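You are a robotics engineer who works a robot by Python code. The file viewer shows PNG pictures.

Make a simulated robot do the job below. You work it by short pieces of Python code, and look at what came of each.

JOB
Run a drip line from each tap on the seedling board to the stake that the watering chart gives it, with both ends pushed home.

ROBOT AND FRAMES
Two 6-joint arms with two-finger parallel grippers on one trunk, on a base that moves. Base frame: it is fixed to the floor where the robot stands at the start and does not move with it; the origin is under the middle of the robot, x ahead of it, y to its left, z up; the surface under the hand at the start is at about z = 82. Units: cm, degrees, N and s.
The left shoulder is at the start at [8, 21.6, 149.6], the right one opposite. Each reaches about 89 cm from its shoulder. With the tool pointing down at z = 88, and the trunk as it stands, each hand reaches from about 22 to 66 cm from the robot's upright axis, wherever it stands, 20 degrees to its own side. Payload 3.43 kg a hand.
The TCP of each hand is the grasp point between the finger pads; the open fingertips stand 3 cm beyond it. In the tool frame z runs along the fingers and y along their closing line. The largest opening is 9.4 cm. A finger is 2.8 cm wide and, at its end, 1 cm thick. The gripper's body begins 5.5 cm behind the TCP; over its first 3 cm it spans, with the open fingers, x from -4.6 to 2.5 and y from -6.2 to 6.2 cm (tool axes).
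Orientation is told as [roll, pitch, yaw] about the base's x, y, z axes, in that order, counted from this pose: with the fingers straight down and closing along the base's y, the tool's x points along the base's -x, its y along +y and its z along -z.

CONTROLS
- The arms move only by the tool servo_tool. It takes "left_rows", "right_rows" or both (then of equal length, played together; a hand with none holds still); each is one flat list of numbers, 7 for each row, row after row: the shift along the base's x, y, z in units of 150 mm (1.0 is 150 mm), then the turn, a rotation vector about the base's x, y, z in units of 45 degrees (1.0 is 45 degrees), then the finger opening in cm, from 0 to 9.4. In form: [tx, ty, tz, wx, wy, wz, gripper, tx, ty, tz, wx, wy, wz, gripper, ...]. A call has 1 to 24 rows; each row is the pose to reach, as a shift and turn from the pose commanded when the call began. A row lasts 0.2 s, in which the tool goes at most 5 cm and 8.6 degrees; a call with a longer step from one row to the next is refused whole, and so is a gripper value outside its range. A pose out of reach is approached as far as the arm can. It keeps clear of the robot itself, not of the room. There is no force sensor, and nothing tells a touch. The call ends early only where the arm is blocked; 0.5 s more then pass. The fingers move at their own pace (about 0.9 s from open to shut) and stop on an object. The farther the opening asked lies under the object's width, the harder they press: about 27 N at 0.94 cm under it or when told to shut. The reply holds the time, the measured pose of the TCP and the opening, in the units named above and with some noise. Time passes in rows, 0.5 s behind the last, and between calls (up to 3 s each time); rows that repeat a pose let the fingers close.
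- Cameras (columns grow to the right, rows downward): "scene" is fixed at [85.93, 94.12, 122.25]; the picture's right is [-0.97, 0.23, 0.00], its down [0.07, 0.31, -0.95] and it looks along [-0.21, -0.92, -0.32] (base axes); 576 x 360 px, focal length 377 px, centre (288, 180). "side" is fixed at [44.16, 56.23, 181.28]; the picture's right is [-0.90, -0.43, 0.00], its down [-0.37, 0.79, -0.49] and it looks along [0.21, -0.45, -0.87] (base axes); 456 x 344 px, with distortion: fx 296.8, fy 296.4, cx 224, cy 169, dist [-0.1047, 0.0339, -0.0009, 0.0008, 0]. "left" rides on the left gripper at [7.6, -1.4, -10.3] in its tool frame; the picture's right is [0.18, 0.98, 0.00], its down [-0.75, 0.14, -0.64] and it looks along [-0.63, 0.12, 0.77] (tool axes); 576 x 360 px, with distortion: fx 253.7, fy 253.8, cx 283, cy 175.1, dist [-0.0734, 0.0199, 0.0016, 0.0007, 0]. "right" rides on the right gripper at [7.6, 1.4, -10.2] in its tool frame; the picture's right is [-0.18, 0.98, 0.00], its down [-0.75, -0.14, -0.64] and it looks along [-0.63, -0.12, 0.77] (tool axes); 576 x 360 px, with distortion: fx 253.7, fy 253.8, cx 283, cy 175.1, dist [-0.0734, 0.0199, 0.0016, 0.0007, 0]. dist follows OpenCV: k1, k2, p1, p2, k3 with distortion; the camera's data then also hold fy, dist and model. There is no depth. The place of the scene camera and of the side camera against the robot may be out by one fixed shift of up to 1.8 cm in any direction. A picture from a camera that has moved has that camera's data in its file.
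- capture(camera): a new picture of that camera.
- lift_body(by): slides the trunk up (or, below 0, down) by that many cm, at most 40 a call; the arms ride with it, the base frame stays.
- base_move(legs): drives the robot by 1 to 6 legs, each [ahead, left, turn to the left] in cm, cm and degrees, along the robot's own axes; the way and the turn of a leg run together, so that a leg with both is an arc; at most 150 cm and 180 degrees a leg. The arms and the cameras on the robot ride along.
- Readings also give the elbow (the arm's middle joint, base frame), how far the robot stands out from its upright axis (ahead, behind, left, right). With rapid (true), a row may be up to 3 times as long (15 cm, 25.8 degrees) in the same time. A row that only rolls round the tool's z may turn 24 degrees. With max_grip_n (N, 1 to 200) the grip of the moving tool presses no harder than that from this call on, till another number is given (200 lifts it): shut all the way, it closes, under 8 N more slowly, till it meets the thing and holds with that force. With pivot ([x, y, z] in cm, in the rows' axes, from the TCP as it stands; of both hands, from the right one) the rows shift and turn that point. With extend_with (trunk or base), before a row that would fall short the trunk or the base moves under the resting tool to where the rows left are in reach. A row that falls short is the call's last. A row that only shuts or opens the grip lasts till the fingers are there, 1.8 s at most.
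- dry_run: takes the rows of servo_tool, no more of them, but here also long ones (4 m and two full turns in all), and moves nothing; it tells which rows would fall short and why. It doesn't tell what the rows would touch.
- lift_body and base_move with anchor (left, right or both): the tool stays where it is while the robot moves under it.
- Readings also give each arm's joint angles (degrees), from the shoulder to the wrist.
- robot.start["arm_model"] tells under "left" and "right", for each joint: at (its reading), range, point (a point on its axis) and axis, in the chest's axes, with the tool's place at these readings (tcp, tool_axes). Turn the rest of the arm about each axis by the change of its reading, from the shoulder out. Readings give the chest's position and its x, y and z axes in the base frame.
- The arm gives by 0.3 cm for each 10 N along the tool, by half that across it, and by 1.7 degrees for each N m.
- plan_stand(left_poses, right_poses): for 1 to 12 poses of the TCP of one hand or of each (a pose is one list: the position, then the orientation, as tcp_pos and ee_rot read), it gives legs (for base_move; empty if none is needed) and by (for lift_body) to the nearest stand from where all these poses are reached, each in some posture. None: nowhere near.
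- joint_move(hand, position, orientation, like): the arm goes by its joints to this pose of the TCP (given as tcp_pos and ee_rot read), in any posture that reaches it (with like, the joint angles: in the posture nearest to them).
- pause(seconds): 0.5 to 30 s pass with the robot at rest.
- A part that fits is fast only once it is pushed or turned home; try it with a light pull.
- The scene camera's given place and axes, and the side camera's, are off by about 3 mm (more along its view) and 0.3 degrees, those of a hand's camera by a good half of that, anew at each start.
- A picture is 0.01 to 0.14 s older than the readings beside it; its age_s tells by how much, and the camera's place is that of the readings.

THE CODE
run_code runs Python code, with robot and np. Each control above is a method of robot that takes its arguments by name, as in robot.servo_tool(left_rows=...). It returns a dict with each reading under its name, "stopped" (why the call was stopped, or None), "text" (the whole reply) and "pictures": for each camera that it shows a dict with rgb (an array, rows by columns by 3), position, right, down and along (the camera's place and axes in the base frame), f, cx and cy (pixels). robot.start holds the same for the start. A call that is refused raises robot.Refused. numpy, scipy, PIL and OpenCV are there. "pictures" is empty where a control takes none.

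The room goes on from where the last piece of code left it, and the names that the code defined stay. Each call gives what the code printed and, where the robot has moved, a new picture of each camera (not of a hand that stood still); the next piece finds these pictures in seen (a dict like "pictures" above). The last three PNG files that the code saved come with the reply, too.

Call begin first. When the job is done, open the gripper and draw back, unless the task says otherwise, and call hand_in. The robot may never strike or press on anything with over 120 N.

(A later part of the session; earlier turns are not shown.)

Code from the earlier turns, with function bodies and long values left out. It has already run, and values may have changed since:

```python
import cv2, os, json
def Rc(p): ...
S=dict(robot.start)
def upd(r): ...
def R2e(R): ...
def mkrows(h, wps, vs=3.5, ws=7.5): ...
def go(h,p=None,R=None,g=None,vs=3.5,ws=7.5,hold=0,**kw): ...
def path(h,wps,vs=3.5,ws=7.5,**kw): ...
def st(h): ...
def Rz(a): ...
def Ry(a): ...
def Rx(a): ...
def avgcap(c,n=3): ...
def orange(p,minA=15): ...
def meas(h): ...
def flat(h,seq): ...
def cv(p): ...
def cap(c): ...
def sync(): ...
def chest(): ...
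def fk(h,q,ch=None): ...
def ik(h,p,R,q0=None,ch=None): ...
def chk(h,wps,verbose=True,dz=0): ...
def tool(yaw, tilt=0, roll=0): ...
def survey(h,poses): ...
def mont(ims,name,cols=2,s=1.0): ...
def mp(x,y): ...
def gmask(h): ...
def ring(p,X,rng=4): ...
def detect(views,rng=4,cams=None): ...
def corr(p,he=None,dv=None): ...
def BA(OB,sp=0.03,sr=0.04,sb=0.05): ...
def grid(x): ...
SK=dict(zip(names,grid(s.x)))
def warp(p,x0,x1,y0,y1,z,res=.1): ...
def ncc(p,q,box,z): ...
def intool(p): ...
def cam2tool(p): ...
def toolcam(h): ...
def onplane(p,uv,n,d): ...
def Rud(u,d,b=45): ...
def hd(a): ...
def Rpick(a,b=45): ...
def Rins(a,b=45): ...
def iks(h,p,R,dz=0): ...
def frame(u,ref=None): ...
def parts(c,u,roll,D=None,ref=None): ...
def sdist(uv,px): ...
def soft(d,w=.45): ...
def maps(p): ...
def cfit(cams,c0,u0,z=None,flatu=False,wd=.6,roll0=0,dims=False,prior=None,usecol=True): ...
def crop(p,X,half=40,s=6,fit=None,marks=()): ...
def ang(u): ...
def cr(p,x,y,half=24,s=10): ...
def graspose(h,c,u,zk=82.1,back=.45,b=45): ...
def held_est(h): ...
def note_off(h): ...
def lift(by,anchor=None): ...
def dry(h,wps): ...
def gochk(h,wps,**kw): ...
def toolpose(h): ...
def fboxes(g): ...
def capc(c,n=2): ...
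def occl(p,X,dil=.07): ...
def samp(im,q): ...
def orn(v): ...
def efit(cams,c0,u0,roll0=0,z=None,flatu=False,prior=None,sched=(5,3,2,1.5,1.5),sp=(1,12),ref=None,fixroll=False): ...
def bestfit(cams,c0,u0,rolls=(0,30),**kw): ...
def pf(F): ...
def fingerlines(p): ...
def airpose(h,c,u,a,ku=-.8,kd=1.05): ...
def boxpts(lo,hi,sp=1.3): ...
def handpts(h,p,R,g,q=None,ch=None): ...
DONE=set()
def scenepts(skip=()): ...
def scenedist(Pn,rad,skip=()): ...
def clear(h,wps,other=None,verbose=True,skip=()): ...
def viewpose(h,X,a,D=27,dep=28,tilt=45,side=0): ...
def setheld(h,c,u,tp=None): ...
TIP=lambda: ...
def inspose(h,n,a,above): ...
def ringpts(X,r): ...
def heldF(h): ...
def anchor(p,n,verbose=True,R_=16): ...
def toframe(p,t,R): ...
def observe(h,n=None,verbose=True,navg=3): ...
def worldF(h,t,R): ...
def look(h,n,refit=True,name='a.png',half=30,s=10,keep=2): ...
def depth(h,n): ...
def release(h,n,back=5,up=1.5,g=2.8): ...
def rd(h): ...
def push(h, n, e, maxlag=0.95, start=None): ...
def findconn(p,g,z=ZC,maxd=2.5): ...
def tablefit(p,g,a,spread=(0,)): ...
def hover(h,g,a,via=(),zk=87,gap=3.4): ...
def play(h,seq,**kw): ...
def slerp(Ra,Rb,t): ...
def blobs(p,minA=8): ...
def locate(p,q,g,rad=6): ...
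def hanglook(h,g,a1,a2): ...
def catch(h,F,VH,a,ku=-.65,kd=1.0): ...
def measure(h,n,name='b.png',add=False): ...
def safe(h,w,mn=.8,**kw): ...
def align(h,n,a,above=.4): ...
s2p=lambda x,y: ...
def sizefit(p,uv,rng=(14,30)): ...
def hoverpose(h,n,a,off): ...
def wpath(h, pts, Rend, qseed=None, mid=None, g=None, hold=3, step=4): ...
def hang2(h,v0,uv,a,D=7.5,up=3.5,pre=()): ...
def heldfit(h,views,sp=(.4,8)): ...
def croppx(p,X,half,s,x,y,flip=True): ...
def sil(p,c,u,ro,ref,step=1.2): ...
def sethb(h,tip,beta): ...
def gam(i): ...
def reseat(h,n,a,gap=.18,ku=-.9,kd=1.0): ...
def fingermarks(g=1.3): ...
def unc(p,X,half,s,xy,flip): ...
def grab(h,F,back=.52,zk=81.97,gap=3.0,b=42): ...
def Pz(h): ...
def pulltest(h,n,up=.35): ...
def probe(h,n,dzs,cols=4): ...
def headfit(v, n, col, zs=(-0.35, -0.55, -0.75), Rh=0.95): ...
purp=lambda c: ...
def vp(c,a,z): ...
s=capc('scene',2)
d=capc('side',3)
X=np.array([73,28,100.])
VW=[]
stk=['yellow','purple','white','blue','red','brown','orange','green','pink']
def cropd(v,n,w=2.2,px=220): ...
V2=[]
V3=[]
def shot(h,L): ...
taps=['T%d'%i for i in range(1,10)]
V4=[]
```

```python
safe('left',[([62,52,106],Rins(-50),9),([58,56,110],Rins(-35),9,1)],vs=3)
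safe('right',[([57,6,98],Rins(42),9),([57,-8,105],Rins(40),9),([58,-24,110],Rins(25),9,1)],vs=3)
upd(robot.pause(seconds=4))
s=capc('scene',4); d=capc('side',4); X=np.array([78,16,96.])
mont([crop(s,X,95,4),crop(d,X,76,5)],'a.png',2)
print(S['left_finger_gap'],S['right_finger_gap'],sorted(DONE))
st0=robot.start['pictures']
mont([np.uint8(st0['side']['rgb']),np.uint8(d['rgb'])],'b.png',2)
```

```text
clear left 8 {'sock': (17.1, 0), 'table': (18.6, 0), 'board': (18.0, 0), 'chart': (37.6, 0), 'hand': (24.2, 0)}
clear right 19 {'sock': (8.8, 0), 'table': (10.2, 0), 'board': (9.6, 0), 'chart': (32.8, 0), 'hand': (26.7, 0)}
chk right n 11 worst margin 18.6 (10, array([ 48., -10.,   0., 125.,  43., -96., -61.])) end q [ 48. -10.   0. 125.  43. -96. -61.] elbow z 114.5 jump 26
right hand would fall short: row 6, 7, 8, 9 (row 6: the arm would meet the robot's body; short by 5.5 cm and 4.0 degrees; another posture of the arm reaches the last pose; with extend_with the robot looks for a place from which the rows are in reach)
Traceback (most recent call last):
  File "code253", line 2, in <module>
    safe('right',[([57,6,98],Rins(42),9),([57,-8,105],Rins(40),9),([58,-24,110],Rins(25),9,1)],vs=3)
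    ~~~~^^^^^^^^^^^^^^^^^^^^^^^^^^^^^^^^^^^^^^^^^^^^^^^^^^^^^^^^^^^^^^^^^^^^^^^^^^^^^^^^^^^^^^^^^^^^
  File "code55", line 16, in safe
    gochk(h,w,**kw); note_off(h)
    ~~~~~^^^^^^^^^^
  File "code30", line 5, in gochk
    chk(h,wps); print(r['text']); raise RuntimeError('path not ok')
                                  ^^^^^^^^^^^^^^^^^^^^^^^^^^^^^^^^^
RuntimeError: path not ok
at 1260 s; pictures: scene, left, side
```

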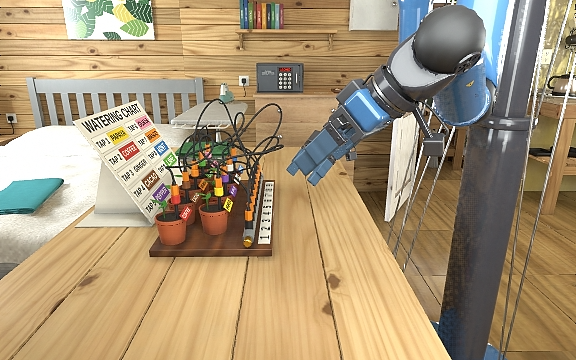

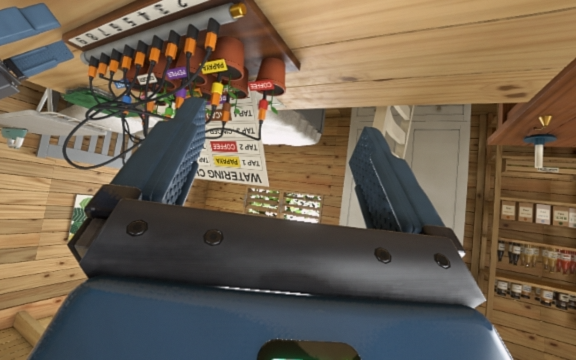

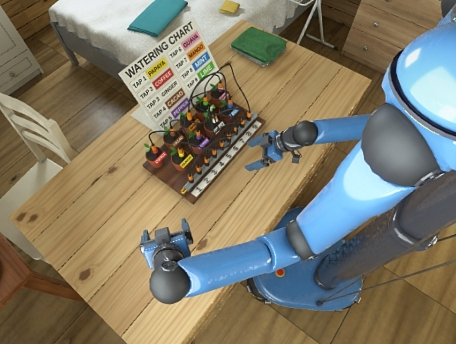

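```python
safe('right',[([58,6,98],Rins(46),9),([60,-6,105],Rins(46),9),([63,-18,107],Rins(42),9),([64,-32,110],Rins(25),9,1)],vs=3)
upd(robot.pause(seconds=4))
s=capc('scene',4); d=capc('side',4); X=np.array([78,16,96.])
mont([crop(s,X,95,4),crop(d,X,76,5)],'a.png',2)
print(S['left_finger_gap'],S['right_finger_gap'],sorted(DONE))
st0=robot.start['pictures']
mont([np.uint8(st0['side']['rgb']),np.uint8(d['rgb'])],'b.png',2)
```

```text
clear right 23 {'sock': (8.5, 0), 'table': (10.2, 0), 'board': (9.4, 0), 'chart': (32.5, 0), 'hand': (26.9, 0)}
8.97 8.98 ['T1', 'T2', 'T3', 'T4', 'T5', 'T6', 'T7', 'T8', 'T9', 'blue', 'brown', 'green', 'orange', 'pink', 'purple', 'red', 'white', 'yellow']
at 1268 s; pictures: scene, right, side, a.png, b.png
```

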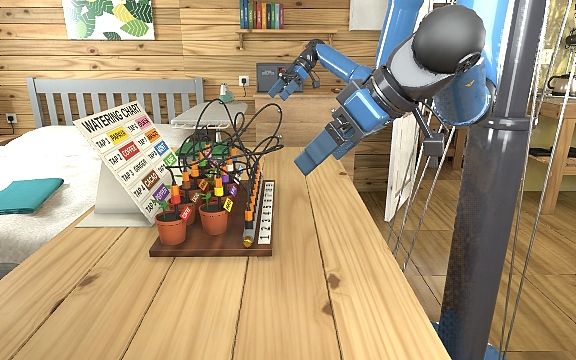

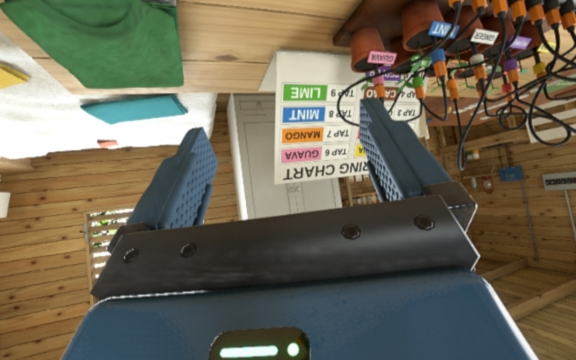

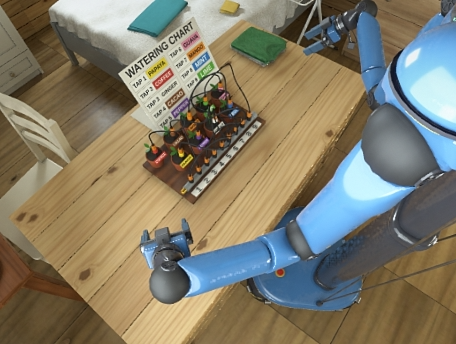

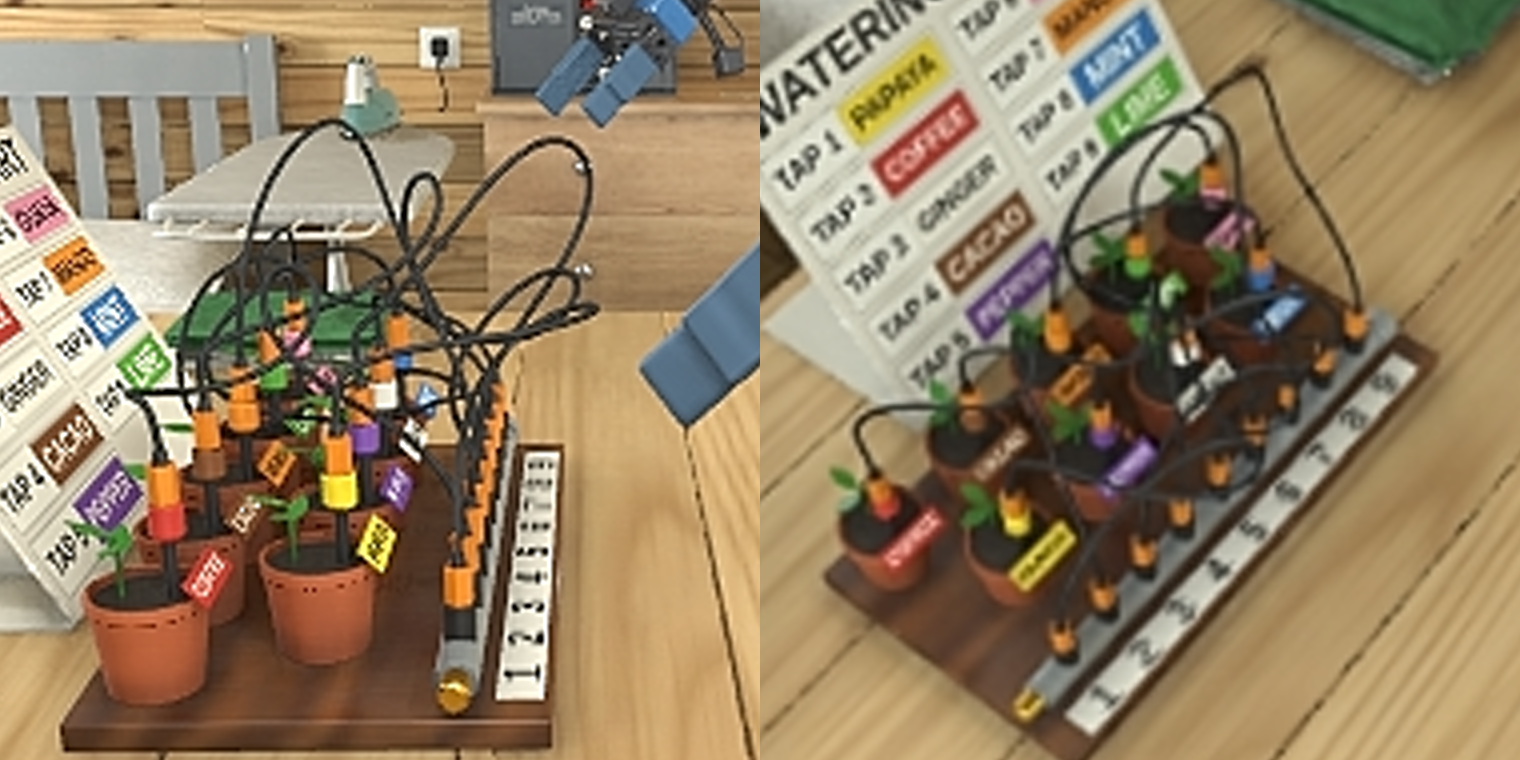

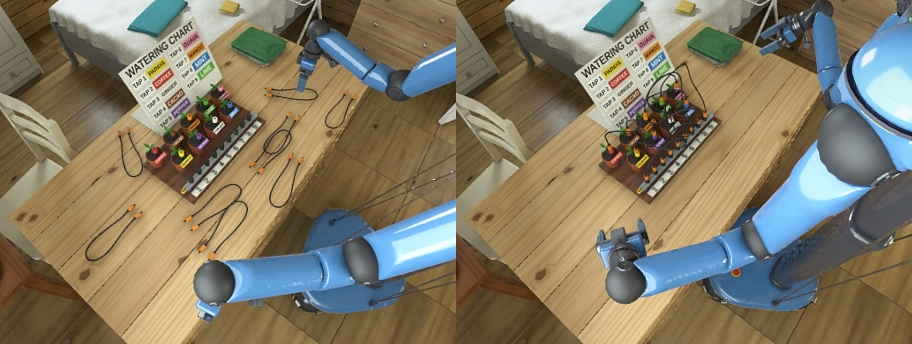

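Request:
hand_in()

```text
Handed in.
```

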